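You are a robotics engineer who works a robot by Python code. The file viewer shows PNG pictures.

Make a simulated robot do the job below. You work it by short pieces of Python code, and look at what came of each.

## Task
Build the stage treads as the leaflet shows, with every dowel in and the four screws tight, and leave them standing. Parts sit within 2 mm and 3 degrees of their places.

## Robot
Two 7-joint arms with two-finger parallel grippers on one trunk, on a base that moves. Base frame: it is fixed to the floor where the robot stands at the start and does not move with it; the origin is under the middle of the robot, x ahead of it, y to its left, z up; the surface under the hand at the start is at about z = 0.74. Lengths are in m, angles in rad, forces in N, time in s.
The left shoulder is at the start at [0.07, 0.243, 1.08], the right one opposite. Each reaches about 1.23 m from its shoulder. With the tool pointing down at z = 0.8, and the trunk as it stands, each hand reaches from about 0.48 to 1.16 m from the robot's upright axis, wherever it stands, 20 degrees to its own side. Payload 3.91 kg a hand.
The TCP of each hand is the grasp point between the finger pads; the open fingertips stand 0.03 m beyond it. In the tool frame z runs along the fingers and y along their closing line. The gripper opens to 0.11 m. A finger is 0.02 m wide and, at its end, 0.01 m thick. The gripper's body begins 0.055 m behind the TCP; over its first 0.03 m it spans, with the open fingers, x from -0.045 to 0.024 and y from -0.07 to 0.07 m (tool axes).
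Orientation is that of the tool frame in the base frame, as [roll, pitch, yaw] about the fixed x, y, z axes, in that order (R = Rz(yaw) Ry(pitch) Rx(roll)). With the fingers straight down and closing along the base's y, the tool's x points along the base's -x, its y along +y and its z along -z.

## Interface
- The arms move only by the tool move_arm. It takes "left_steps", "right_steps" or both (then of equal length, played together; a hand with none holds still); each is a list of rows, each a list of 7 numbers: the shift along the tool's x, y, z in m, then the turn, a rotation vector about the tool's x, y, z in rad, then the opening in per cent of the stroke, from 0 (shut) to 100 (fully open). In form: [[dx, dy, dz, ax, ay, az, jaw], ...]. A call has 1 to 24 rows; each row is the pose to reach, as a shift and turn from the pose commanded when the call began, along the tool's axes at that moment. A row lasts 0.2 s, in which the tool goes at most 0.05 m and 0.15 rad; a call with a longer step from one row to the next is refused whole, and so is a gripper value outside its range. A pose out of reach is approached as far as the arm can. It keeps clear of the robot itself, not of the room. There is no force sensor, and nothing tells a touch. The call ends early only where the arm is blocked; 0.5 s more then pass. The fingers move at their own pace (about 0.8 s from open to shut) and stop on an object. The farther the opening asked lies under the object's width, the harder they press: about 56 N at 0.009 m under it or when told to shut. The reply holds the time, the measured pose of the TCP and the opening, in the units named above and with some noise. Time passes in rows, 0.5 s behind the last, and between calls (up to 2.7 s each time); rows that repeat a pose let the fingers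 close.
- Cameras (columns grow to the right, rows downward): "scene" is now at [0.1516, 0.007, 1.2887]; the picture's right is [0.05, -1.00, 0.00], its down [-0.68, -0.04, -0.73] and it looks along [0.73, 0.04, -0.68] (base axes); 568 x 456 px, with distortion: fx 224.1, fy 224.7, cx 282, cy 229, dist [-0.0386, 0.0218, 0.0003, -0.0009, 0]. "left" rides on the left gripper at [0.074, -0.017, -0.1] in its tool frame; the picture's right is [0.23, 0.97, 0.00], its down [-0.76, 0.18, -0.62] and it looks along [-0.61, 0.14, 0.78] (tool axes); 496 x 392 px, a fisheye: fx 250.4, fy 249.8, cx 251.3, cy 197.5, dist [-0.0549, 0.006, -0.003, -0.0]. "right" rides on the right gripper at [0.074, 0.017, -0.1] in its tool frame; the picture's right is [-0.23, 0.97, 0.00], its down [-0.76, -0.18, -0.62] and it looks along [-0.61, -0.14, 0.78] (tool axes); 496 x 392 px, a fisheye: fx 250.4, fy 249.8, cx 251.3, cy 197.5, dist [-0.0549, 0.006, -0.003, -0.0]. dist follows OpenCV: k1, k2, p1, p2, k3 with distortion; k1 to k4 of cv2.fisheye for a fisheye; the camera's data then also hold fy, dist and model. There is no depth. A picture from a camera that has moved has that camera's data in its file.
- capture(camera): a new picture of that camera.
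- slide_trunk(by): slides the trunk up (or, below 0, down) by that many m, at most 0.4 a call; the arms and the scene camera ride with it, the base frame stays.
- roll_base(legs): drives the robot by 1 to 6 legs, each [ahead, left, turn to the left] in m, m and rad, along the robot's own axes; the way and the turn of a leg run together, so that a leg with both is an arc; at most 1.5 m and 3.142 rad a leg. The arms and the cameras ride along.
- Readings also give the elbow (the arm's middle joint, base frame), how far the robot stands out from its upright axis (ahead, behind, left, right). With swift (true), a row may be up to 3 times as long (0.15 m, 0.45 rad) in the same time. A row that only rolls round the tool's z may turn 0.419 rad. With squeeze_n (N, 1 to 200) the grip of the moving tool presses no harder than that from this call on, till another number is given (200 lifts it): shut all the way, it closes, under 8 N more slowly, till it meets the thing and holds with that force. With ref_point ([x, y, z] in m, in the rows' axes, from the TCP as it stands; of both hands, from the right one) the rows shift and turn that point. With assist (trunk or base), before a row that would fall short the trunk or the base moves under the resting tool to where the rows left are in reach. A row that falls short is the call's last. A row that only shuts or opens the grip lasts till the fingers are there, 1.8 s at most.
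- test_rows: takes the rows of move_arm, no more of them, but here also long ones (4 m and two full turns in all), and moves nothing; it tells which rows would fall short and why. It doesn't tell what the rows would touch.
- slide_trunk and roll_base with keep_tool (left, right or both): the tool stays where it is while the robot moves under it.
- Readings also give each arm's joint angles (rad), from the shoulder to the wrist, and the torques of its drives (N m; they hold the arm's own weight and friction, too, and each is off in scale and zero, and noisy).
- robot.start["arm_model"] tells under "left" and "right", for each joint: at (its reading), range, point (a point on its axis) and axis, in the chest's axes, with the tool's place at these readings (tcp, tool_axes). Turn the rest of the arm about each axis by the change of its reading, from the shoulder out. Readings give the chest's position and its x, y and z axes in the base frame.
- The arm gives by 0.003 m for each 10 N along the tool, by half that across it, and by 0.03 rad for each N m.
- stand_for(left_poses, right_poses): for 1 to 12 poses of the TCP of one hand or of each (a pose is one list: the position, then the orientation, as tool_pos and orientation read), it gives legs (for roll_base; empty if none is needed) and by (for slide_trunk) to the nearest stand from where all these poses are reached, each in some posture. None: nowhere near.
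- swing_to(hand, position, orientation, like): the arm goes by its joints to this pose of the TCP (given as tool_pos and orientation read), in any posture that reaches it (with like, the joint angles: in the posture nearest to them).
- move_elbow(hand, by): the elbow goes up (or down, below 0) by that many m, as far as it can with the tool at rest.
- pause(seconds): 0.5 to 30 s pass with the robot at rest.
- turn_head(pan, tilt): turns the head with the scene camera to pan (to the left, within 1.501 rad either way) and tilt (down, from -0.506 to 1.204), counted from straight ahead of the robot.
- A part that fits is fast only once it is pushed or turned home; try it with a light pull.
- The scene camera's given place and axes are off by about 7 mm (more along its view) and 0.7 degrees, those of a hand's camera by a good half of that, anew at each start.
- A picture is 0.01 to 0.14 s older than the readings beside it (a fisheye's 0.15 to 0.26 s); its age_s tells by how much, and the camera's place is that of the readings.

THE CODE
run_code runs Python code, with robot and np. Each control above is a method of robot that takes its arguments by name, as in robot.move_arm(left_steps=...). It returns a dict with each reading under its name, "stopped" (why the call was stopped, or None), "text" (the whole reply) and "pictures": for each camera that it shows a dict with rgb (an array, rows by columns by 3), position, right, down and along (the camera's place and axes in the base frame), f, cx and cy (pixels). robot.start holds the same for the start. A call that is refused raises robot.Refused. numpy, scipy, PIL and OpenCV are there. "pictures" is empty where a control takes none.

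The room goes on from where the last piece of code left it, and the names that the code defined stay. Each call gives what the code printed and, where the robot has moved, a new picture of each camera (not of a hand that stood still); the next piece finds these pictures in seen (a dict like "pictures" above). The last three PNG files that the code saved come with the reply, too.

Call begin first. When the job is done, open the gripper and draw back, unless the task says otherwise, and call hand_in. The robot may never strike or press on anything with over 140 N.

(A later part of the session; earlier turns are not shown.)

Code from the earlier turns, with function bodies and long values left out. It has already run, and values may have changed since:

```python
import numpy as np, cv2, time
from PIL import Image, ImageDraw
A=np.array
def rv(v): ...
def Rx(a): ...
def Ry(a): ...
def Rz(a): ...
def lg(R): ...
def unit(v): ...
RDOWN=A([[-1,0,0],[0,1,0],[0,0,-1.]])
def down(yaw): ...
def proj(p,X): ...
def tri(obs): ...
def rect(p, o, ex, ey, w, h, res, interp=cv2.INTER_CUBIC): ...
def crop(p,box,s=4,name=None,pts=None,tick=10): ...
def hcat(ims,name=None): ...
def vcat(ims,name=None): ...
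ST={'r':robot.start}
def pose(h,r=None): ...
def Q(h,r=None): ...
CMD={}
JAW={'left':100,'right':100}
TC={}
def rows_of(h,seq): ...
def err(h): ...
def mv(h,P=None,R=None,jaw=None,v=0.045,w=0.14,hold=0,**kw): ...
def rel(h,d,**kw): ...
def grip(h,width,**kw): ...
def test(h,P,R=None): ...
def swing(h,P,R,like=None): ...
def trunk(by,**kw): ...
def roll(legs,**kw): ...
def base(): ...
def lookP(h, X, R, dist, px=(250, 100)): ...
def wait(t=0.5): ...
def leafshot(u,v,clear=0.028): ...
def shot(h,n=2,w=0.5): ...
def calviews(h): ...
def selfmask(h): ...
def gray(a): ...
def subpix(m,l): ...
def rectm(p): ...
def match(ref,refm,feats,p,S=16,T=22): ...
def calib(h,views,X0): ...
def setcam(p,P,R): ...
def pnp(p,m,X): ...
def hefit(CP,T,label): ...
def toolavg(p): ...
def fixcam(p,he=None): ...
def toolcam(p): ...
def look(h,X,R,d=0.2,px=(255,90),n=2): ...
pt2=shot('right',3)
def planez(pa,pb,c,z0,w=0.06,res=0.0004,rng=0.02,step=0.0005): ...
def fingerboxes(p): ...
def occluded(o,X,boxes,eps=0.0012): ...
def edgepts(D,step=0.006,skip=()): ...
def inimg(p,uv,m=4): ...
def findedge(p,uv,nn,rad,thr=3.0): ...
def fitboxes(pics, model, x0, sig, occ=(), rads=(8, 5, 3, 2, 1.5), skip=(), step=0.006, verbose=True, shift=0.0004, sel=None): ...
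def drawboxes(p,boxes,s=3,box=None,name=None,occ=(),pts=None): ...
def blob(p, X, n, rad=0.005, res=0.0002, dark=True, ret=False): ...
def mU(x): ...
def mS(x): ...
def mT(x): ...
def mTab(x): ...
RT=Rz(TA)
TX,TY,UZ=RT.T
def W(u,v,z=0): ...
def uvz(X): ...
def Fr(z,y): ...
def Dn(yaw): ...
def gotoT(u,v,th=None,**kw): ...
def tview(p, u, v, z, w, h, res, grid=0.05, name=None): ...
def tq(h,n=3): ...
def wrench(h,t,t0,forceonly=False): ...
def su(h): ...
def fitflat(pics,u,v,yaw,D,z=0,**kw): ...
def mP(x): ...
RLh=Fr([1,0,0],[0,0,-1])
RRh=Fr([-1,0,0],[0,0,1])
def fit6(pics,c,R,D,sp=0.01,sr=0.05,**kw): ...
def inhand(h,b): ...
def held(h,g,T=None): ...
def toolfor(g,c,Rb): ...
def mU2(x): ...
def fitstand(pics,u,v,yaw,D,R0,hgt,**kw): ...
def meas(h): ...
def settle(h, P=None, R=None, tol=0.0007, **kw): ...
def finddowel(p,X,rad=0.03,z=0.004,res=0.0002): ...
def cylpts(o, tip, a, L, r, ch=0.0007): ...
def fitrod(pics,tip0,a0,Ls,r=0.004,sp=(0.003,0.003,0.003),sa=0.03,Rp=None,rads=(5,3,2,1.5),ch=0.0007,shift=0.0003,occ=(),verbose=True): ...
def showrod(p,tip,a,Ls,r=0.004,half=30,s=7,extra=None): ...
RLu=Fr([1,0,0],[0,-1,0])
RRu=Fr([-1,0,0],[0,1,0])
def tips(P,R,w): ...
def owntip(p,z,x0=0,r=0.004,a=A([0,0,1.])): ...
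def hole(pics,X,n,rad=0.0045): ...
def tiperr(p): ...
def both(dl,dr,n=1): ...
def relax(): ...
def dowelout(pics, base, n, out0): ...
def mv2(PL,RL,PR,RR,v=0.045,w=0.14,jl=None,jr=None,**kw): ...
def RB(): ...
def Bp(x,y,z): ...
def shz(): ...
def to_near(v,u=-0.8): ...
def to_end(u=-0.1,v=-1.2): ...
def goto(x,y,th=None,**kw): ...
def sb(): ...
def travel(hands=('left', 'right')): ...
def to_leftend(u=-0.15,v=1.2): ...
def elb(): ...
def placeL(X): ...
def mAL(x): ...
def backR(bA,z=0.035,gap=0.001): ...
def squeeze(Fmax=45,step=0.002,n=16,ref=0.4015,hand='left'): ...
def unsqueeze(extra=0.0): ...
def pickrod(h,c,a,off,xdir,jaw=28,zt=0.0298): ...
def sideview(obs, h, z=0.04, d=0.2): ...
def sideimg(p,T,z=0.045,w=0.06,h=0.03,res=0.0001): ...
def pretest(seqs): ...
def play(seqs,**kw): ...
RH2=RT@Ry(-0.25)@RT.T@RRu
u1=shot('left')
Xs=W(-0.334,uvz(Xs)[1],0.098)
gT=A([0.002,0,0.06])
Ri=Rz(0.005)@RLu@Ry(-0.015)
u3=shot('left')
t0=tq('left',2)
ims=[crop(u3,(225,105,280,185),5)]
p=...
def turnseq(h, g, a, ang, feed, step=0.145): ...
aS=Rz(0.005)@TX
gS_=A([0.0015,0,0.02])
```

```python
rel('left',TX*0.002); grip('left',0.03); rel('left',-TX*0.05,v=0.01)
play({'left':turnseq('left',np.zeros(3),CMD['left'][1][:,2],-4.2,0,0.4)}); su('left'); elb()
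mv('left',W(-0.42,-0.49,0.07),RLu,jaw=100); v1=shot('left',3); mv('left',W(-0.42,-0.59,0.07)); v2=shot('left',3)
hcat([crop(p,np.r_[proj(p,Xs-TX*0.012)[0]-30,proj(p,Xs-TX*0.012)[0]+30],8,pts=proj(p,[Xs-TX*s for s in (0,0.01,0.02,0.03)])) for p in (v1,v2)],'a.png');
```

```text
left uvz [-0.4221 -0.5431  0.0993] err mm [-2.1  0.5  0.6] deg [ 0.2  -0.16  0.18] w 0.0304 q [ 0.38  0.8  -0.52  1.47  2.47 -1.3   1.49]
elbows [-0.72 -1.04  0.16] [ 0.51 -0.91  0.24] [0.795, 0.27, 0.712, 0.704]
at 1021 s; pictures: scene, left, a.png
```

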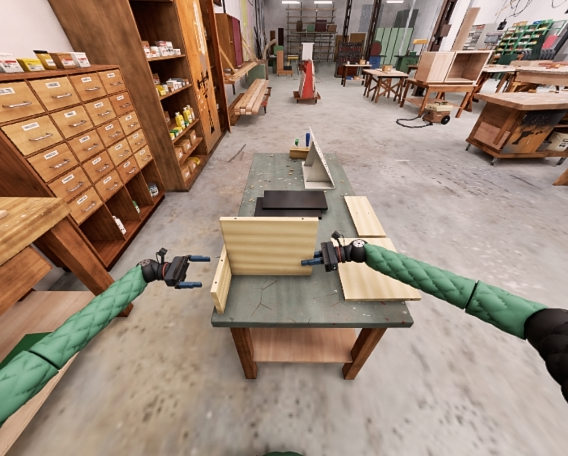

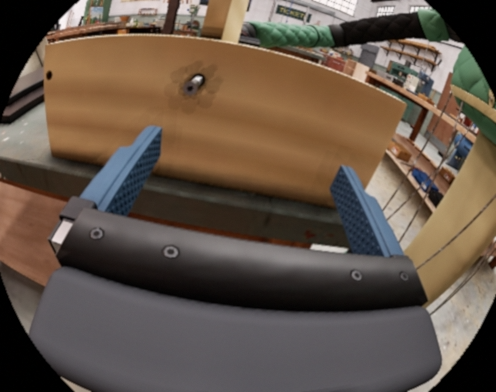

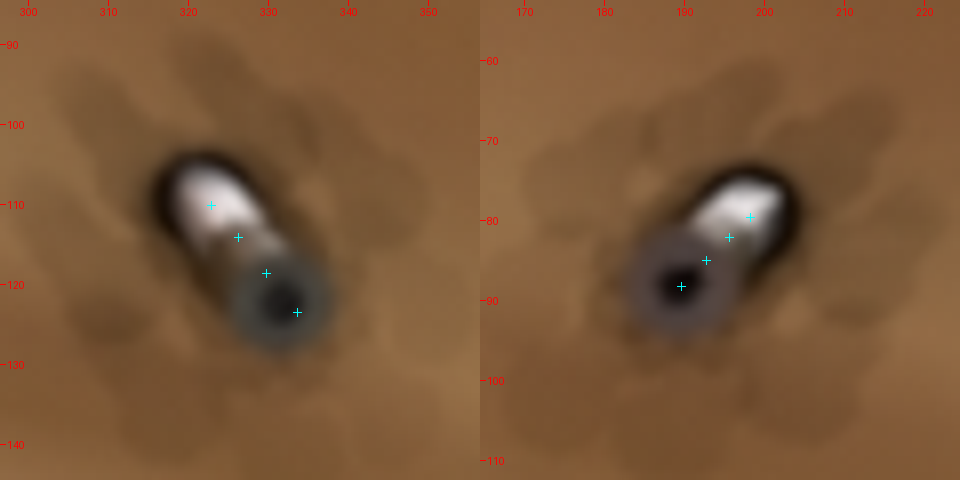

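```python
grip('right',0.05); rel('right',TX*0.08+UZ*0.03,v=0.02)
def upboth():
    mv2(W(-0.5,-0.58,0.2),RLh,W(0.2,-0.58,0.2),RRh,jl=JAW['left'],jr=100)
    mv2(W(-0.46,-0.6,0.32),Dn(np.pi/2),W(0.2,-0.6,0.32),Dn(np.pi/2))
upboth(); travel(); elb(); to_near(0.45); sb()
trunk(-0.08)
w1=look('left',W(0.003,0.66,0.13),Dn(0),0.26,(250,110),3)
mv('left',W(0,0.66,0.29),Dn(-np.pi/2),jaw=45); w2=look('left',W(0.003,0.66,0.13),Dn(-np.pi/2),0.26,(250,110),3); su('left')
hcat([tview(p,0.003,0.66,0.1366,0.12,0.12,0.00025,0.02) for p in (w1,w2)],'a.png');
```

```text
elbows [-0.81 -0.97  0.55] [ 0.6  -0.96  0.55] [0.658, 0.27, 0.799, 0.8]
base uv [-0.804  0.452] th -0.002 shz 1.422
left uvz [0.0014 0.6661 0.2755] err mm [-1.9  0.3 -0.1] deg [ 0.06 -0.09  0.15] w 0.0492 q [ 1.15  0.76 -1.23  1.73  1.27 -1.65 -0.66]
at 1061 s; pictures: scene, right, left, a.png
```

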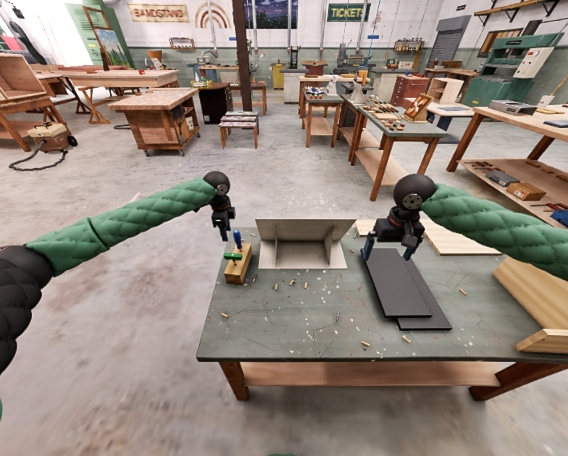

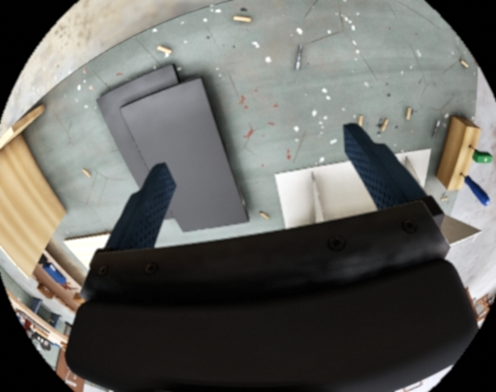

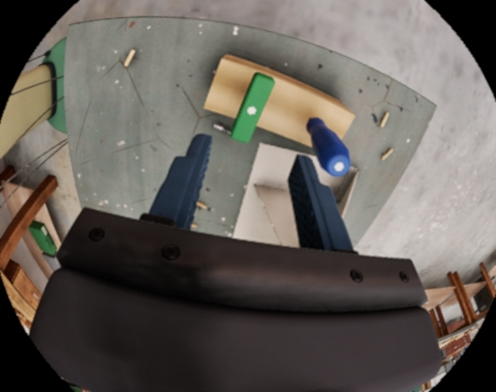

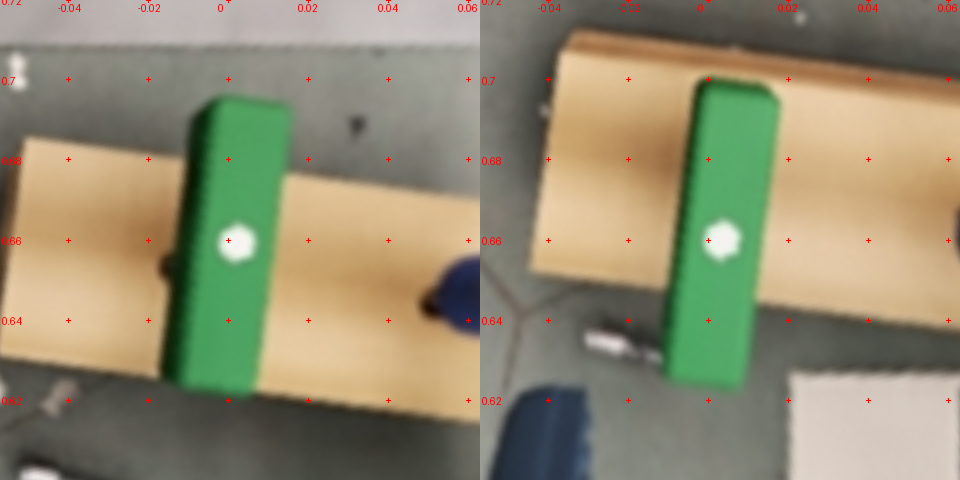

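```python
KX,e=tri([(p,proj(p,blob(p,W(0.003,0.66,0.1366),UZ,0.005,dark=False))[0]) for p in (w1,w2,pt2)]); print(uvz(KX),e)
RK=Dn(-np.pi/2-0.122); PK=W(*uvz(KX)[:2],0.145)
settle('left',PK+UZ*0.04,RK,jaw=38); mv('left',PK,v=0.008); su('left'); grip('left',0); su('left'); TK=meas('left')
rel('left',UZ*0.03,v=0.008); su('left'); rel('left',UZ*0.09,v=0.015); su('left')
w3=shot('left',3)
mv('left',W(-0.15,0.6,0.30)); mv('left',W(-0.15,0.45,0.28),Dn(0))
```

```text
[0.0029 0.6596 0.1358] [array([0.14, 0.38]), array([-0.66,  0.1 ]), array([ 0.16, -0.27])]
left uvz [0.0046 0.6594 0.145 ] err mm [ 1.8 -0.1  0. ] deg [-0.2   0.23 -0.3 ] w 0.0421 q [ 1.04  0.71 -1.31  1.62  1.18 -1.49 -0.83]
left uvz [0.0028 0.6593 0.1441] err mm [-0.  -0.2 -0.9] deg [0.01 0.09 0.04] w 0.0212 q [ 1.04  0.72 -1.31  1.62  1.17 -1.49 -0.82]
left uvz [0.0046 0.66   0.1736] err mm [ 1.7  0.4 -1.4] deg [-0.1   0.1   0.04] w 0.0209 q [ 1.07  0.72 -1.29  1.65  1.19 -1.53 -0.81]
left uvz [0.0014 0.6594 0.2651] err mm [-1.4 -0.2  0.1] deg [0.12 0.08 0.04] w 0.0209 q [ 1.15  0.75 -1.25  1.72  1.26 -1.63 -0.78]
at 1075 s; pictures: scene, left
```

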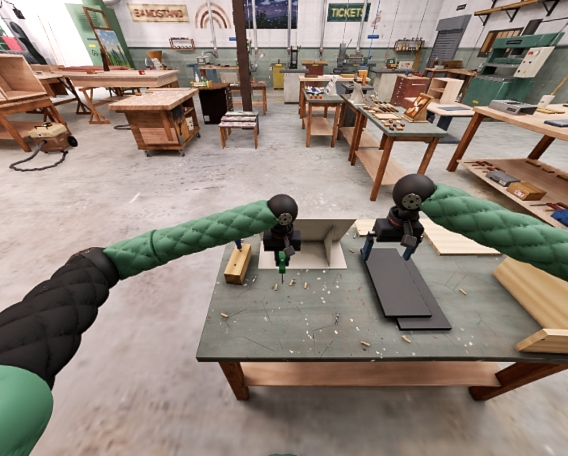

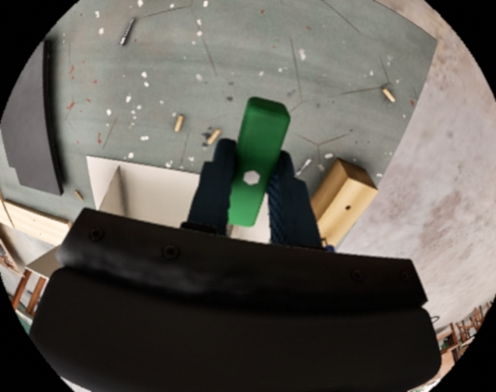

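```python
mv('left',Bp(0.6,0.3,0.42),RB()@RDOWN); trunk(1.45-shz()); print(uvz(pose('left')[0]),uvz(pose('right')[0])); elb()
to_end(-0.1,-1.25); sb()
mv('left',W(-0.5,-0.62,0.45),RLh); mv('left',W(-0.5,-0.66,0.33),RLu)
mv('right',W(0.15,-0.66,0.4),Dn(np.pi/2))
trunk(1.25-shz(),keep_tool='both'); su('left'); su('right')
mv('left',W(-0.42,-0.68,0.23))
Rv=RT@Rx(0.6)@down(np.pi/2); Pv=lookP('right',W(-0.32,-0.68,0.23),Rv,0.2,(265,100)); print(uvz(Pv),test('right',Pv,Rv))
```

```text
[-0.2049  0.7513  0.525 ] [-0.2034  0.1514  0.4757]
elbows [-0.48  1.16  0.62] [-0.49 -0.26  0.58] [0.659, 0.27, 0.805, 0.8]
base uv [-0.1  -1.25] th 1.581 shz 1.448
left uvz [-0.5009 -0.6547  0.3302] err mm [0. 0. 0.] deg [0. 0. 0.] w 0.0208 q [ 0.06  1.18 -0.12  1.94  2.72 -1.19  1.66]
right uvz [ 0.1469 -0.6575  0.3979] err mm [0. 0. 0.] deg [0. 0. 0.] w 0.1099 q [ 1.2   0.98 -0.95  2.24  1.59 -1.93  1.21]
[-0.3057 -0.7175  0.3155] every row is in reach
at 1115 s; pictures: scene, right, left
```

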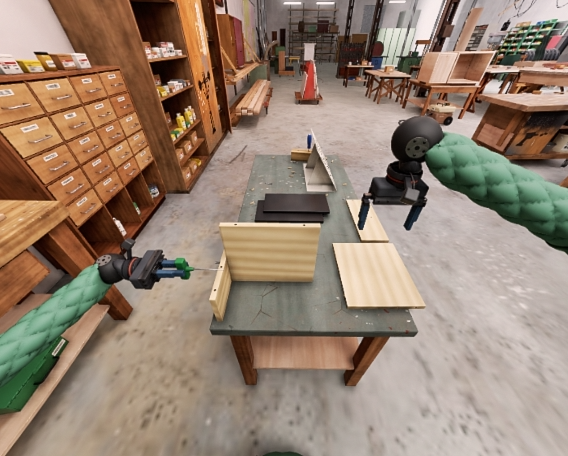

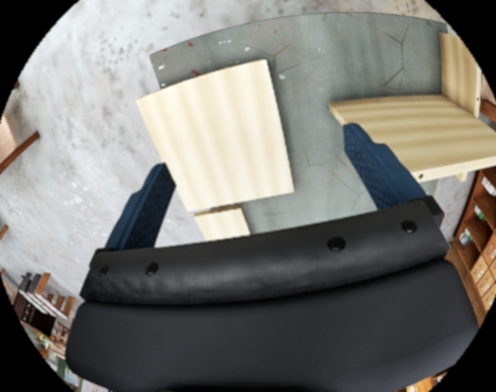

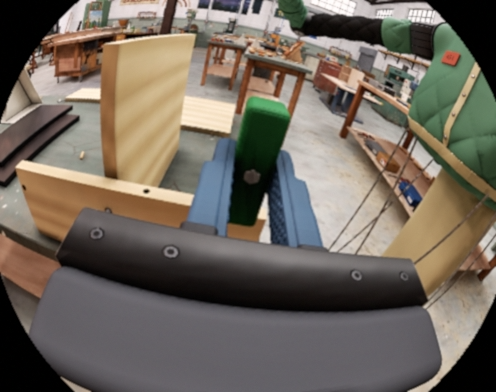

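```python
Pv=lookP('right',W(-0.32,-0.68,0.23),Rv,0.19,(290,95)); print(uvz(Pv))
mv('right',W(-0.05,-0.72,0.38),Rv); mv('right',Pv,Rv)
def roll_(h,ang): return play({h:turnseq(h,np.zeros(3),CMD[h][1][:,2],ang,0,0.4)})
KP=[]
for a in (-1.0,1.57,1.57,1.57):
    roll_('left',a); wait(); T=meas('left'); KP.append((T,shot('right',3,0)))
roll_('left',-3.71); su('left')
def strip(p,T,z0=0.085,w=0.1,h=0.024,res=0.000125):
    P,R=T; a=R[:,2]; c=P+a*z0; e=unit(np.cross(a,p['position']-c)); im=Image.fromarray(rect(p,c,a,e,w,h,res)); d=ImageDraw.Draw(im); nx,ny=im.size
    for k in range(-5,6): x=nx/2+k*0.01/res; d.line([x,ny/2-2,x,ny/2+2],fill=(255,0,0)); d.line([x-2,ny/2,x+2,ny/2],fill=(255,0,0))
    d.text((2,2),str((R.T@e).round(2)),fill=(255,0,0)); return im
vcat([strip(p,T) for T,p in KP],'a.png');
```

```text
[-0.2865 -0.709   0.3089]
Traceback (most recent call last):
  File "code95", line 8, in <module>
    roll_('left',-3.71); su('left')
    ~~~~~^^^^^^^^^^^^^^
  File "code95", line 4, in roll_
    def roll_(h,ang): return play({h:turnseq(h,np.zeros(3),CMD[h][1][:,2],ang,0,0.4)})
                             ~~~~^^^^^^^^^^^^^^^^^^^^^^^^^^^^^^^^^^^^^^^^^^^^^^^^^^^^^
  File "code87", line 13, in play
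    pretest(seqs); r=_play0(seqs,**kw)
    ~~~~~~~^^^^^^
  File "code87", line 11, in pretest
    if 'short' in t: raise RuntimeError(t)
                     ^^^^^^^^^^^^^^^^^^^^^
RuntimeError: left hand would fall short: row 9, 10 (row 9: joint 6, 7 at its end (1 is at the shoulder); short by 0.001 m and 1.414 rad; another posture of the arm reaches the last pose; with assist the robot looks for a place from which the rows are in reach)
at 1126 s; pictures: scene, right, left
```

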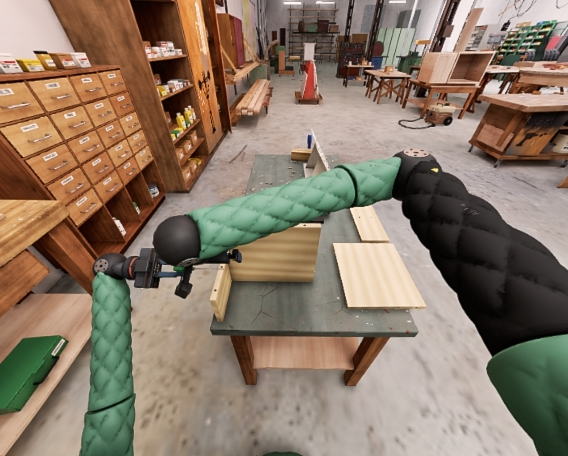

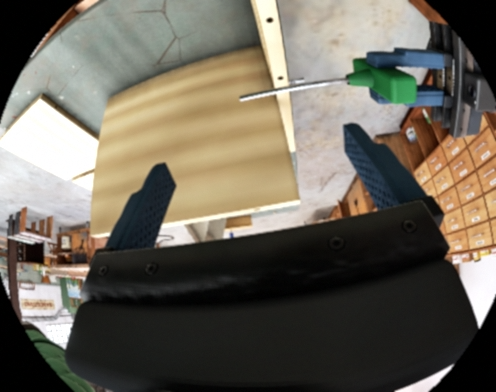

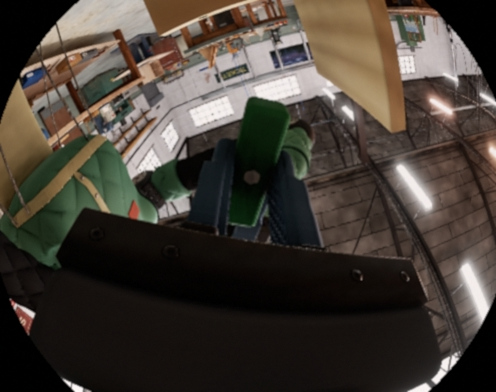

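```python
def pretest(seqs):
    n=max(len(s) for s in seqs.values())
    for h,s in seqs.items():
        R=CMD[h][1]; c=0
        for i,x in enumerate(s):
            c+=np.linalg.norm(lg(R.T@x[1])); R=x[1]
            if c>2.9: n=min(n,i); break
    if n<2: return
    idx=sorted(set(np.linspace(0,n-1,min(n,12)).round().astype(int)))
    sub={h:[s[min(i,len(s)-1)] for i in idx] for h,s in seqs.items()}
    if max(np.linalg.norm(x[0]-CMD[h][0])+0.2*np.linalg.norm(lg(x[1]@CMD[h][1].T)) for h,s in sub.items() for x in s)<0.03: return
    t=robot.test_rows(**{h+'_steps':rows_of(h,s) for h,s in sub.items()})['text']
    if 'short' in t: raise RuntimeError(t)
roll_('left',-3.71); su('left')
def strip(p,T,z0=0.095,w=0.1,h=0.024,res=0.000125):
    P,R=T; a=R[:,2]; c=P+a*z0; e=unit(np.cross(a,p['position']-c)); im=Image.fromarray(rect(p,c,a,e,w,h,res)); d=ImageDraw.Draw(im); nx,ny=im.size
    for k in range(-5,6): x=nx/2+k*0.01/res; d.line([x,ny/2-2,x,ny/2+2],fill=(255,0,0)); d.line([x-2,ny/2,x+2,ny/2],fill=(255,0,0))
    d.text((2,2),str((R.T@e).round(2)),fill=(255,0,0)); return im
vcat([strip(p,T) for T,p in KP],'a.png');
```

```text
left uvz [-0.4212 -0.6813  0.2295] err mm [-1.2 -1.3 -0.5] deg [-0.1  -0.   -0.23] w 0.0208 q [-0.02  0.92 -0.11  2.    2.43 -1.18  1.74]
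at 1129 s; pictures: scene, left, a.png
```

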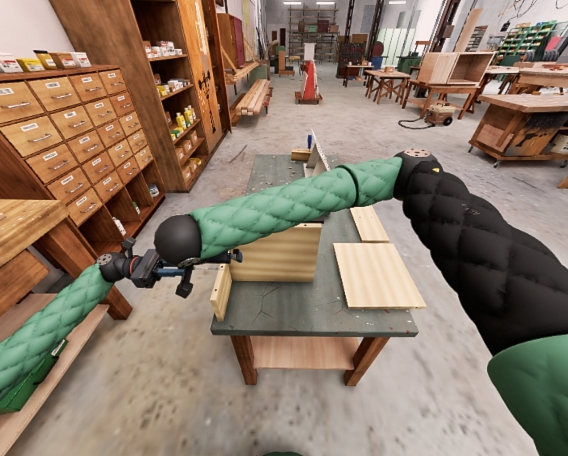

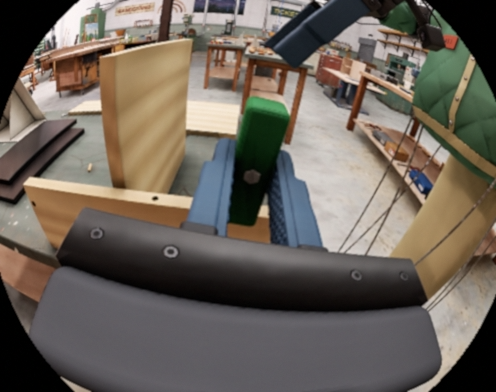

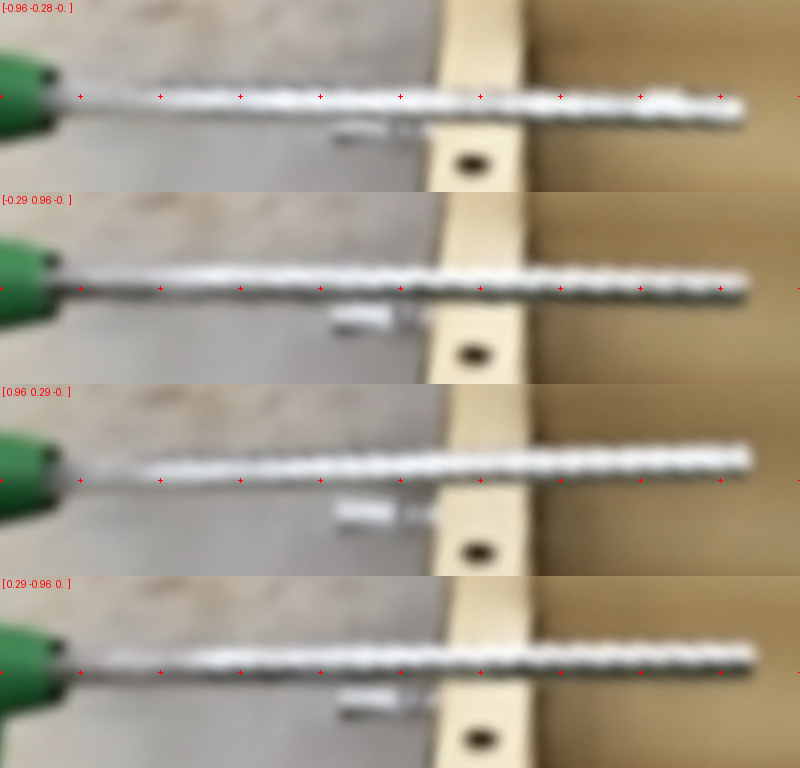

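```python
KT=A([-0.0024,0.0001,0.1386]); KA=unit([-0.0227,0.002,1])
def alignR(R,ka,a):
    k=R@ka; return rv(np.cross(k,a))@R
mv('right',W(-0.2,-0.72,0.38))
mv('left',W(-0.52,-0.6,0.15)); 
Rk=alignR(RLu,KA,aS)
mv('left',W(-0.385,-0.59,0.098)-Rk@KT,Rk); x1=shot('left',3); mv('left',W(-0.385,-0.495,0.098)-Rk@KT,Rk); x2=shot('left',3)
Xh,e=tri([(p,proj(p,blob(p,W(-0.36,-0.5424,0.098),TX,0.0027))[0]) for p in (v1,v2)]); print(uvz(Xh),e)
print([uvz(blob(p,Xh,TX,0.0027)) for p in (x1,x2)])
settle('left',Xh-aS*0.006-Rk@KT,Rk,tol=0.0005); su('left')
Ra=RT@Rx(1.1)@down(np.pi/2); Pa=lookP('right',Xh,Ra,0.18,(215,105)); print(uvz(Pa),uvz(Pa+Ra@TC['right'][0]))
Rb=RT@Rx(0.15)@down(np.pi/2); Pb=lookP('right',Xh,Rb,0.24,(205,105)); print(uvz(Pb),uvz(Pb+Rb@TC['right'][0]))
```

```text
[-0.3614 -0.5418  0.0976] [array([-0.05,  0.19]), array([ 0.05, -0.2 ])]
[array([-0.3614, -0.5403,  0.0979]), array([-0.3614, -0.54  ,  0.0997])]
left uvz [-0.5065 -0.541   0.0958] err mm [-0.5  1.7 -1. ] deg [ 0.3   0.15 -0.11] w 0.0208 q [ 0.26  0.76 -0.26  1.45  2.38 -1.48  1.55]
[-0.3819 -0.5914  0.1547] [-0.3983 -0.7141  0.1344]
[-0.4031 -0.5444  0.2241] [-0.4194 -0.6323  0.3121]
at 1137 s; pictures: scene, right, left
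```

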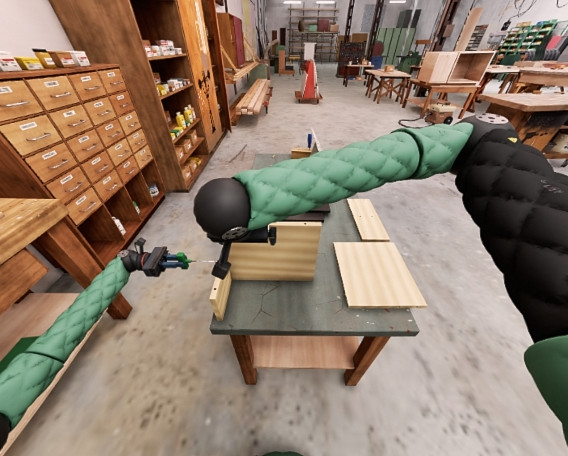

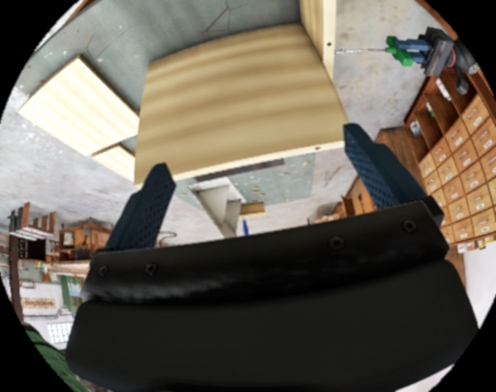

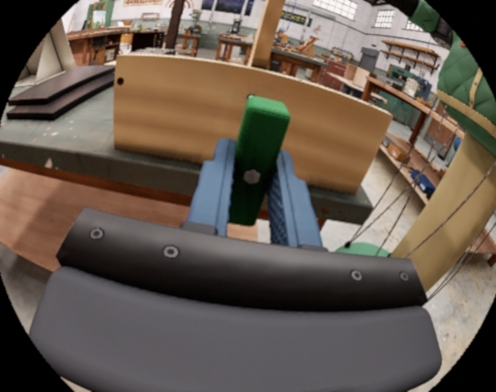

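```python
def keyview(p,X,w=0.06,h=0.02,res=0.0001):
    e=unit(np.cross(aS,p['position']-X)); im=Image.fromarray(rect(p,X,aS,e,w,h,res)); d=ImageDraw.Draw(im); nx,ny=im.size
    for k in range(-6,7): x=nx/2+k*0.005/res; d.line([x,ny/2-2,x,ny/2+2],fill=(255,0,0)); d.line([x-2,ny/2,x+2,ny/2],fill=(255,0,0))
    d.text((2,2),'down='+str((e@RT).round(2)),fill=(255,0,0)); return im
Pb=Pb-TX*0.01-TY*0.01
mv('right',W(-0.41,-0.66,0.33),Rb,jaw=0); mv('right',Pb,Rb); y1=shot('right',3)
mv('right',W(-0.40,-0.62,0.2),Ra); mv('right',Pa-TX*0.01,Ra); y2=shot('right',3); su('right')
vcat([keyview(y1,Xh),keyview(y2,Xh)],'a.png');
```

```text
right uvz [-0.3912 -0.5885  0.1574] err mm [0.7 2.9 2.7] deg [0.06 0.27 0.16] w 0.0000 q [ 1.54 -0.11 -2.05  1.76  0.43 -1.65  2.14]
at 1145 s; pictures: scene, right, left, a.png
```

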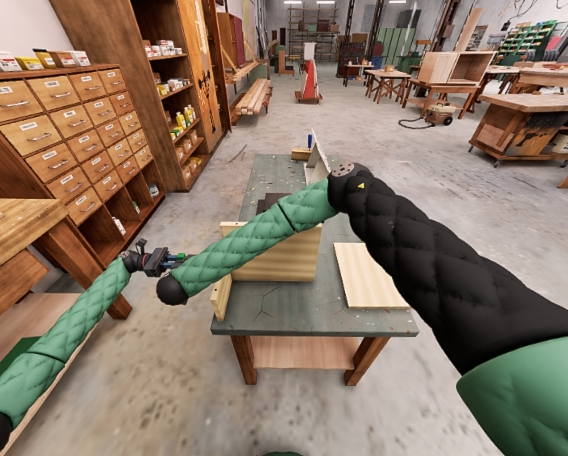

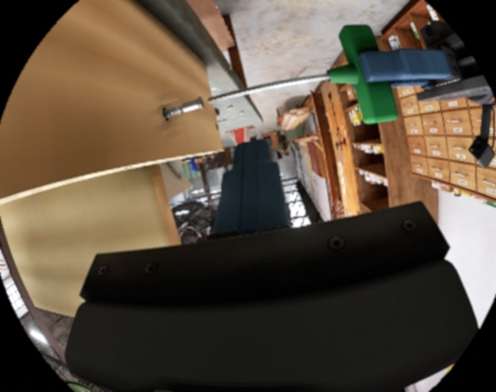

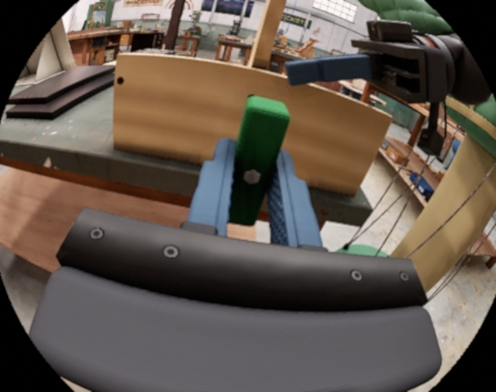

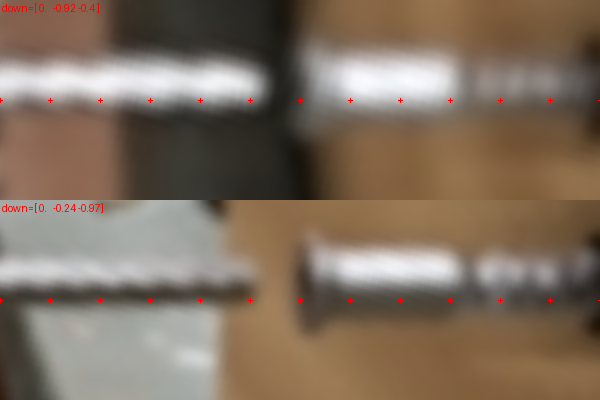

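```python
rel('left',-TY*0.0006); ims=[]
def kpos():
    P,R=meas('left'); return ((P+R@KT-Xh)@RT*1000).round(1)
t0=tq('left',2); print(kpos())
for d in (0.003,0.002,0.002,0.0015):
    rel('left',aS*d); t=tq('left',1); print(kpos(),wrench('left',t,t0,True)[:3].round(1))
ims.append(keyview(shot('right',2,0),Xh))
for i in range(4):
    play({'left':turnseq('left',KT,aS,0.3,0.0,0.1)}); t=tq('left',1); print(kpos(),t); ims.append(keyview(shot('right',2,0),Xh))
vcat(ims,'a.png');
```

```text
[-4.5 -0.6 -0.2]
[-2.6 -0.5  0.7] [-1.   1.5 -1.8]
[-0.7 -1.2 -0.4] [-0.9  3.2 -0.9]
[-0.4 -0.9 -0.6] [-4.6  1.4 -0.6]
[1.3 0.4 1. ] [-4.4  2.  -1.6]
[ 3.9 -1.   0.1] [31.11 25.68 13.66 18.32  1.    0.25  0.35]
[ 4.5 -0.3  0.4] [30.76 24.45 14.27 18.26  1.13  0.1   0.3 ]
[ 3.8 -0.   0. ] [32.5  24.62 12.43 17.94  1.27  0.25  0.13]
[4.2 0.3 0. ] [32.24 23.76 11.03 18.65  1.12  0.48  0.25]
at 1157 s; pictures: scene, left, a.png
```

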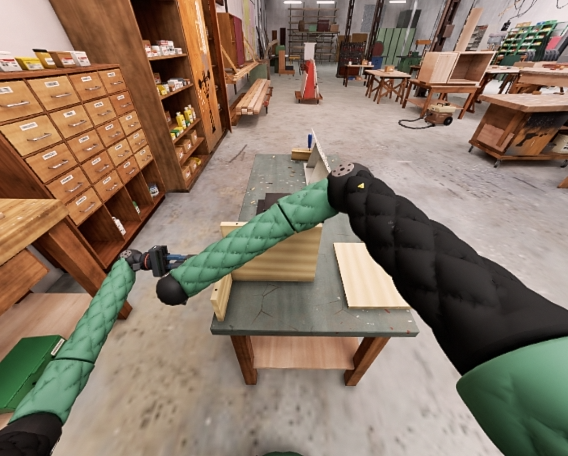

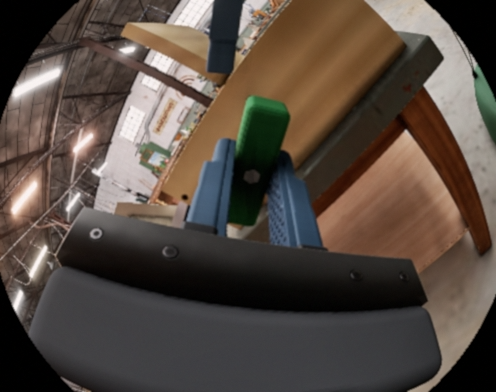

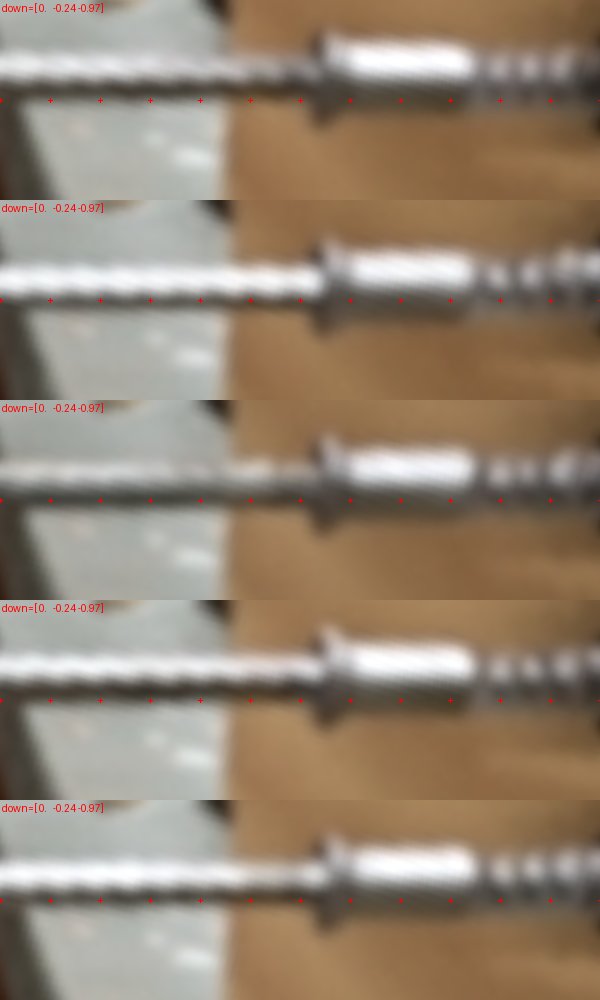

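```python
PITCH=0.0031; ims=[]
for i in range(3):
    play({'left':turnseq('left',KT,aS,1.047,PITCH/6+0.0002)}); t=tq('left',1); print(kpos(),t,Q('left')[6]); ims.append(keyview(shot('right',2,0),Xh+aS*0.005))
vcat(ims,'a.png');
```

```text
[4.1 1.6 0.1] [31.04 22.68  9.34 19.57  1.01  0.38  0.27] -0.499
[5.4 0.  1.2] [33.57 21.04  7.54 19.65  1.25  0.65  0.11] -1.508
[ 5.1 -0.6  0.4] [33.01 20.24  4.73 20.25  0.92  1.15  0.04] -2.534
at 1164 s; pictures: scene, left, a.png
```

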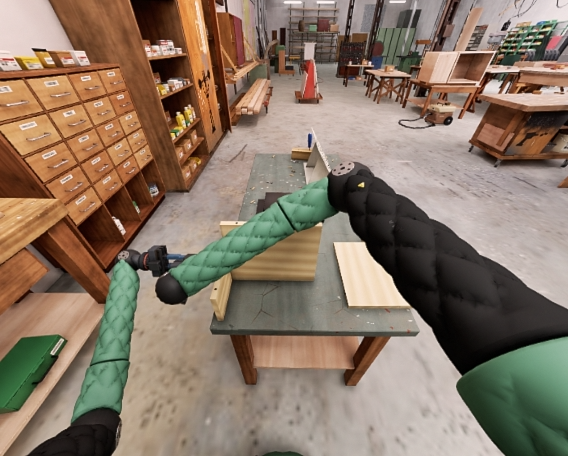

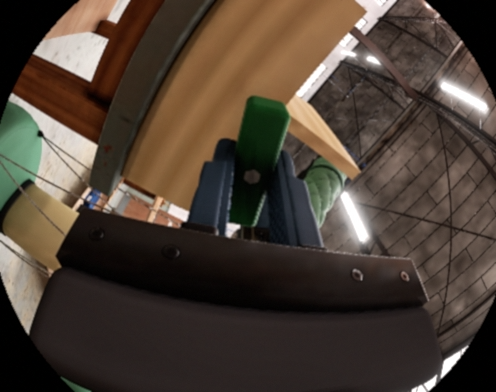

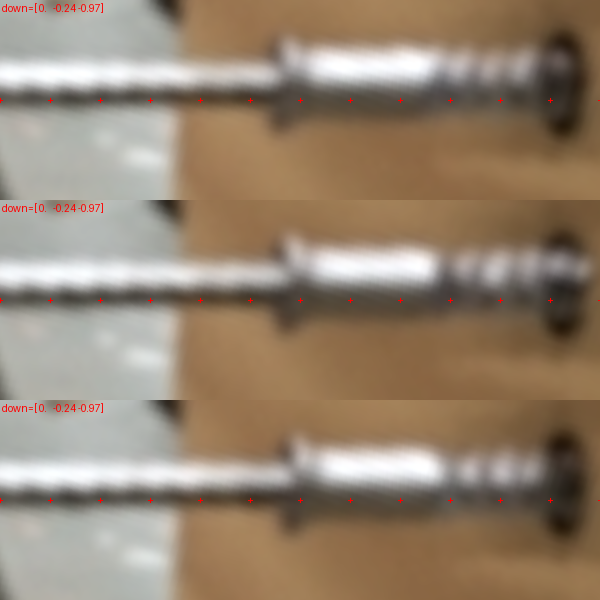

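```python
def ktip(h):
    P,R=meas(h); return P+R@KT
def stroke(h,a,Xc,ang=5.236,back=5.236,pre=0.002,split=2,verbose=True):
    # Xc: where the key's tip sits when fully in the socket; returns the new Xc and the log
    P0,R0=CMD[h]; R1=rv(-a*0.04)@R0; C0=P0+R0@KT
    Cb=C0-a*((C0-Xc)@a+0.009)
    play({h:[(C0-R1@KT,R1,0)]+[(C0+(Cb-C0)*k/3-R1@KT,R1,0) for k in (1,2,3)]})
    play({h:turnseq(h,np.zeros(3),CMD[h][1][:,2],-(back-0.04)*np.sign(CMD[h][1][:,2]@a),0,0.41)})
    R2=rv(-a*back)@R0; tgt=Xc-a*0.006
    mv(h,Cb+a*0.003-R2@KT,R2,hold=1)
    for i in range(3):
        e=ktip(h)-tgt; e-=a*(e@a)
        if np.linalg.norm(e)<0.0006: break
        rel(h,-e*0.8,hold=1)
    e=ktip(h)-tgt
    rel(h,a*(0.006+pre-e@a),v=0.003,hold=1); log=[(ktip(h)-Xc)@RT*1000]; X1=Xc.copy(); lat=[]; tqs=[]
    for k in range(split):
        r=play({h:turnseq(h,KT,a,ang/split,PITCH*ang/split/(2*np.pi))}); X1=X1+a*PITCH*ang/split/(2*np.pi); d=ktip(h)-X1; log.append(d@RT*1000); lat.append(d); tqs.append((r[h+'_joint torques'][6],round(float(err(h)[1]@a),1)))
    if verbose: print('e0',(e@RT*1000).round(1),'in',*[l.round(1) for l in log],tqs,'q7 %.2f'%Q(h)[6])
    return X1,lat
Xc=Xh+aS*0.0057+TY*0.0002+UZ*0.0004; ims=[]
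for s in range(2):
    Xc,lat=stroke('left',aS,Xc); ims.append(keyview(shot('right',2,0),Xh+aS*0.005))
vcat(ims,'a.png');
```

```text
e0 [0.7 0.4 0.2] in [ 0.3 -0.9 -0.4] [ 0.4 -1.  -0.5] [ 2.3 -1.7  0.4] [(-0.04, -0.6), (0.11, -0.6)] q7 -2.53
e0 [ 1.1 -0.  -0.1] in [ 2.2  0.9 -0.2] [ 1.5 -1.7 -0.3] [ 1.5 -0.8  1.2] [(0.33, -0.6), (0.11, -0.4)] q7 -2.54
at 1194 s; pictures: scene, left, a.png
```

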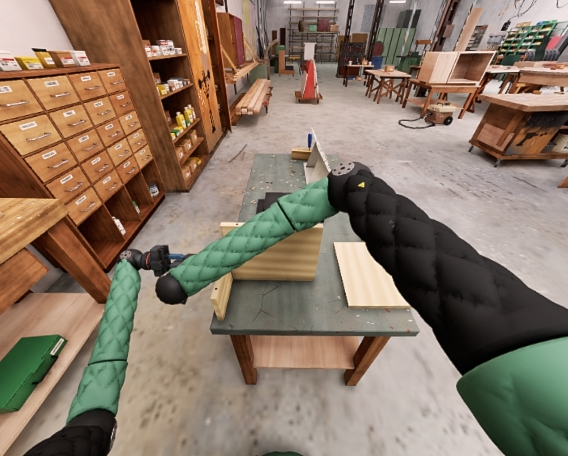

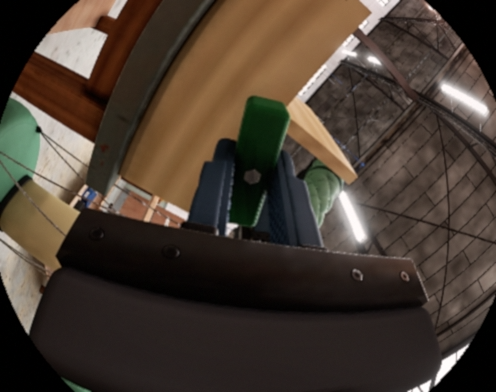

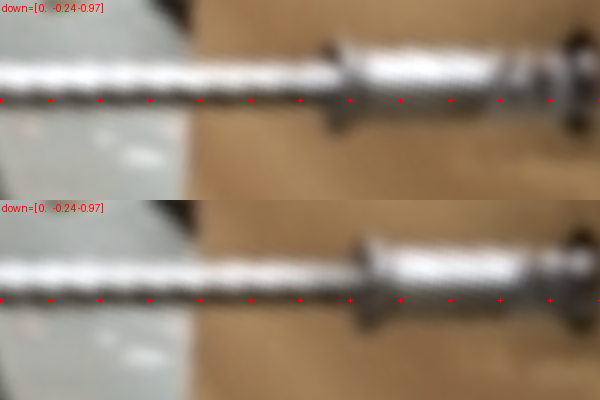

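```python
mv('right',W(-0.39,-0.68,0.24)); mv('right',W(-0.3,-0.72,0.36),Dn(np.pi/2)); mv('right',W(0.15,-0.66,0.36)); mv('right',W(0.17,-0.6,0.2),RRh,jaw=50); mv('right',W(0.10,-0.5411,0.11),RH2)
z1=shot('right'); Xr=blob(z1,W(0.012,-0.541,0.098),TX,0.0035); print(uvz(Xr))
vr=uvz(Xr)[1]; settle('right',W(0.05,vr,0.09),jaw=35); mv('right',W(-0.005,vr,0.085),v=0.01); grip('right',0); su('right')
Xc0=Xc.copy(); Xc=ktip('left'); print((Xc-Xc0)@RT*1000); Xc=Xc0+aS*0.0016+(TY*((Xc-Xc0)@TY)+UZ*((Xc-Xc0)@UZ))*0.6
for s in range(6):
    Xc,lat=stroke('left',aS,Xc); m=np.mean(lat,0); Xc=Xc+0.4*(m-aS*(m@aS))
su('right')
```

```text
[ 0.012  -0.5455  0.097 ]
right uvz [-0.006  -0.5456  0.0854] err mm [-1.  -0.1  0.4] deg [ 0.24 -0.1  -0.74] w 0.0178 q [ 0.76  0.85 -1.19  1.75  2.4  -0.7   1.6 ]
[2.1845 0.2624 0.8685]
e0 [1.4 0.1 0.5] in [ 1.5 -1.4  0.2] [ 0.3 -0.2 -0.5] [ 1.  -0.7 -0.5] [(0.27, -0.8), (-0.22, -0.7)] q7 -2.54
e0 [ 2.3 -0.3 -0.7] in [ 0.2 -1.9 -0.2] [-0.2 -1.  -1. ] [ 1.7 -0.6  0. ] [(-0.26, -1.0), (-0.32, -1.1)] q7 -2.53
e0 [ 1.7 -0.3  0.3] in [ 0.6 -1.2 -0.1] [ 0.9 -1.3 -0.8] [ 1.8 -1.9 -0.2] [(-0.18, -1.2), (-0.53, -1.2)] q7 -2.52
e0 [1.5 0.3 0.4] in [-1.6  0.1 -0.2] [-1.2  0.6  1.5] [-1.9 -0.4  1.2] [(0.3, -0.1), (0.36, -0.0)] q7 -2.53
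e0 [ 1.4 -0.2 -0.3] in [-3.9 -0.2 -0.1] [-2.4  0.  -0.3] [-3.2 -0.1  2.7] [(0.48, 0.0), (0.33, -0.0)] q7 -2.53
e0 [ 0.6 -0.5  0.8] in [-2.3 -0.9 -0.8] [-1.1 -0.9 -1.5] [-0.6  0.2 -0.7] [(-0.47, -1.4), (-0.52, -1.4)] q7 -2.52
right uvz [-0.0043 -0.5457  0.0855] err mm [ 0.7 -0.2  0.5] deg [ 0.62 -0.09 -0.47] w 0.0178 q [ 0.76  0.86 -1.18  1.75  2.4  -0.7   1.6 ]
at 1317 s; pictures: scene, right, left
```

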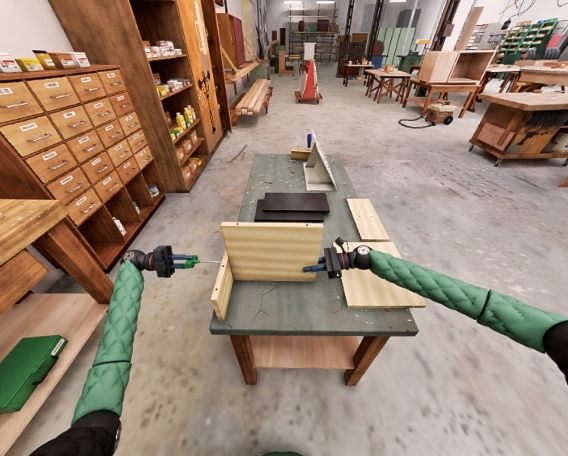

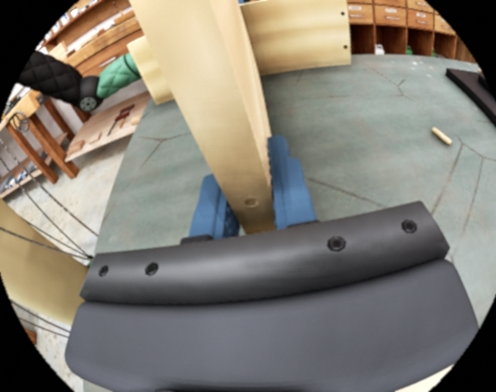

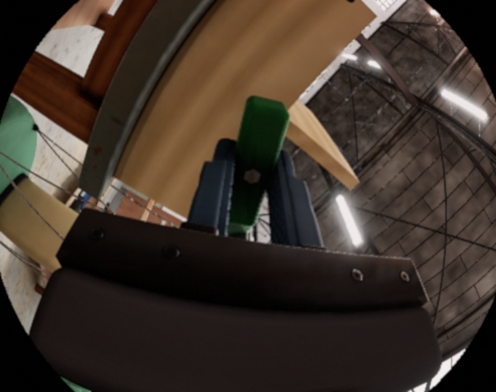

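```python
def twist(h,a): return -float(err(h)[1]@a)
def stroke(h,a,S,ang=5.236,back=5.236,pre=0.0022,seg=2,tmax=3.0,thr=0.45):
    # S['X']: tip in the socket, as read at the start roll
    sg=np.sign(CMD[h][1][:,2]@a); P0,R0=CMD[h]; R1=rv(-a*0.07)@R0; C0=P0+R0@KT; Xc=S['X']
    Cb=C0-a*((C0-Xc)@a+0.009)
    play({h:[(C0-R1@KT,R1,0)]+[(C0+(Cb-C0)*k/3-R1@KT,R1,0) for k in (1,2,3)]})
    play({h:turnseq(h,np.zeros(3),CMD[h][1][:,2],-(back-0.07)*sg,0,0.41)})
    R2=rv(-a*(back+0.06))@R0; tgt=Xc-a*0.006
    mv(h,Cb+a*0.003-R2@KT,R2,hold=1)
    for i in range(3):
        e=ktip(h)-tgt; e-=a*(e@a)
        if np.linalg.norm(e)<0.0005: break
        rel(h,-e*0.8,hold=1)
    e=ktip(h)-tgt; rel(h,a*(0.006+pre-e@a),v=0.003,hold=1); din=ktip(h)-Xc
    e1=unit(np.cross(a,UZ)); e2=np.cross(a,e1); done=0; drv=0; tw=[]; ok=False; ang+=0.06
    while done<ang-1e-6:
        if not ok:
            d=min(0.6 if done==0 else 1.1,ang-done); s=turnseq(h,KT,a,d,0,0.12 if done==0 else 0.06); n=len(s)
            if done>0:
                rad=0.0013 if done<2 else 0.0022
                s=[(p+rad*min(1,(k+1)/2,(n-1-k)/2)*(e1*np.cos(k*0.9)+e2*np.sin(k*0.9)),r,j) for k,(p,r,j) in enumerate(s)]
            play({h:s}); t=twist(h,a); ok=t>thr
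            if ok: drv+=d*0.7; first=done==0
        else:
            d=min((ang-0.6)/seg+1e-4,ang-done); play({h:turnseq(h,KT,a,d,PITCH*d/(2*np.pi))}); t=twist(h,a); drv+=d
        done+=d; tw.append(round(t,1))
        if t>tmax or ST['r'][h+'_gripper_width']>0.0255: break
    dend=ktip(h)-Xc
    S['X']=Xc+a*PITCH*drv/(2*np.pi); S['out']-=PITCH*drv/(2*np.pi); S['done']=done-0.06
    if ok and first and din@a>-0.0012: S['X']=S['X']+0.6*(din-a*(din@a))
    print('in',(din@RT*1000).round(1),'end',(dend@RT*1000).round(1),'twist',tw,'out %.1f'%(S['out']*1000),'w %.4f'%ST['r'][h+'_gripper_width'],'q7 %.2f'%Q(h)[6])
    return ok
S={'X':Xc-aS*(2*0.00258-0.003)-TY*0.0011,'out':0.0112}
S['X']=S['X']+aS*(((ktip('left')-S['X'])@aS)-0.0008); print(uvz(S['X']))
for s in range(3): stroke('left',aS,S)
su('right')
```

```text
[-0.3348 -0.5437  0.0985]
in [-1.2 -0.2 -0.1] end [ 2.7  0.1 -0.5] twist [1.4, 1.2, 1.4] out 8.7 w 0.0209 q7 -2.52
in [-1.  -0.  -1.4] end [ 2.6  0.9 -0.1] twist [1.4, 1.5, 1.8] out 6.2 w 0.0209 q7 -2.51
in [-0.7 -0.4  0.9] end [2.9 0.9 0.7] twist [1.9, 1.6, 1.4] out 3.6 w 0.0209 q7 -2.51
right uvz [-0.0049 -0.5455  0.0853] err mm [ 0.1 -0.   0.3] deg [ 0.55 -0.04 -0.53] w 0.0182 q [ 0.76  0.85 -1.18  1.75  2.4  -0.7   1.6 ]
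at 1366 s; pictures: scene, left
```

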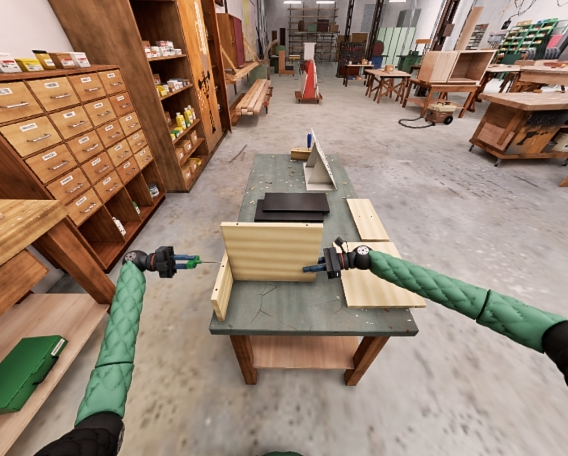

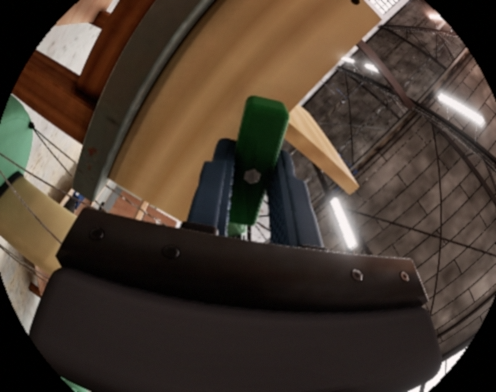

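```python
stroke('left',aS,S,seg=10,tmax=2.7); su('left'); su('right'); print(S)
if S['done']>5.2:
    stroke('left',aS,S,seg=18,tmax=2.7); su('left'); su('right'); print(S)
print(tq('left',2))
```

```text
in [-2.5  0.1 -1.2] end [3.7 0.7 0.4] twist [0.1, 1.8, 1.9, 1.8, 1.9, 1.9, 1.9, 1.4, 1.8, 1.8] out 1.5 w 0.0209 q7 -2.50
left uvz [-0.4622 -0.5452  0.098 ] err mm [ 0.2  0.7 -0.2] deg [-1.82  0.01  0.28] w 0.0209 q [ 0.22  0.36  0.19  1.53  1.91 -1.74 -2.5 ]
right uvz [-0.0044 -0.5461  0.0859] err mm [ 0.6 -0.6  0.9] deg [ 0.52 -0.1  -0.42] w 0.0180 q [ 0.76  0.85 -1.18  1.75  2.4  -0.71  1.6 ]
{'X': array([ 0.5109, -0.5131,  0.8384]), 'out': 0.001473500300847763, 'done': 5.236}
in [ 0.2  0.2 -0.6] end [ 4.7 -0.2  0.6] twist [1.9, 1.9, 1.9, 2.1, 1.7, 1.9, 2.0, 1.8, 1.7, 1.9, 1.9, 1.8, 1.8, 2.0, 1.7, 2.0, 1.7, 1.9, 2.0] out -1.1 w 0.0209 q7 -2.50
left uvz [-0.4594 -0.5447  0.0994] err mm [-0.5  1.1  0.5] deg [-1.99 -0.04  0.07] w 0.0209 q [ 0.22  0.36  0.18  1.53  1.91 -1.74 -2.5 ]
right uvz [-0.0056 -0.5464  0.0852] err mm [-0.6 -0.9  0.2] deg [ 0.37 -0.16 -0.38] w 0.0181 q [ 0.76  0.86 -1.19  1.75  2.4  -0.7   1.6 ]
{'X': array([ 0.5134, -0.5129,  0.838 ]), 'out': -0.0010506334346124602, 'done': 5.236}
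[34.165 16.7    4.23  22.55   1.815  0.85  -0.645]
at 1412 s; pictures: scene, left
```

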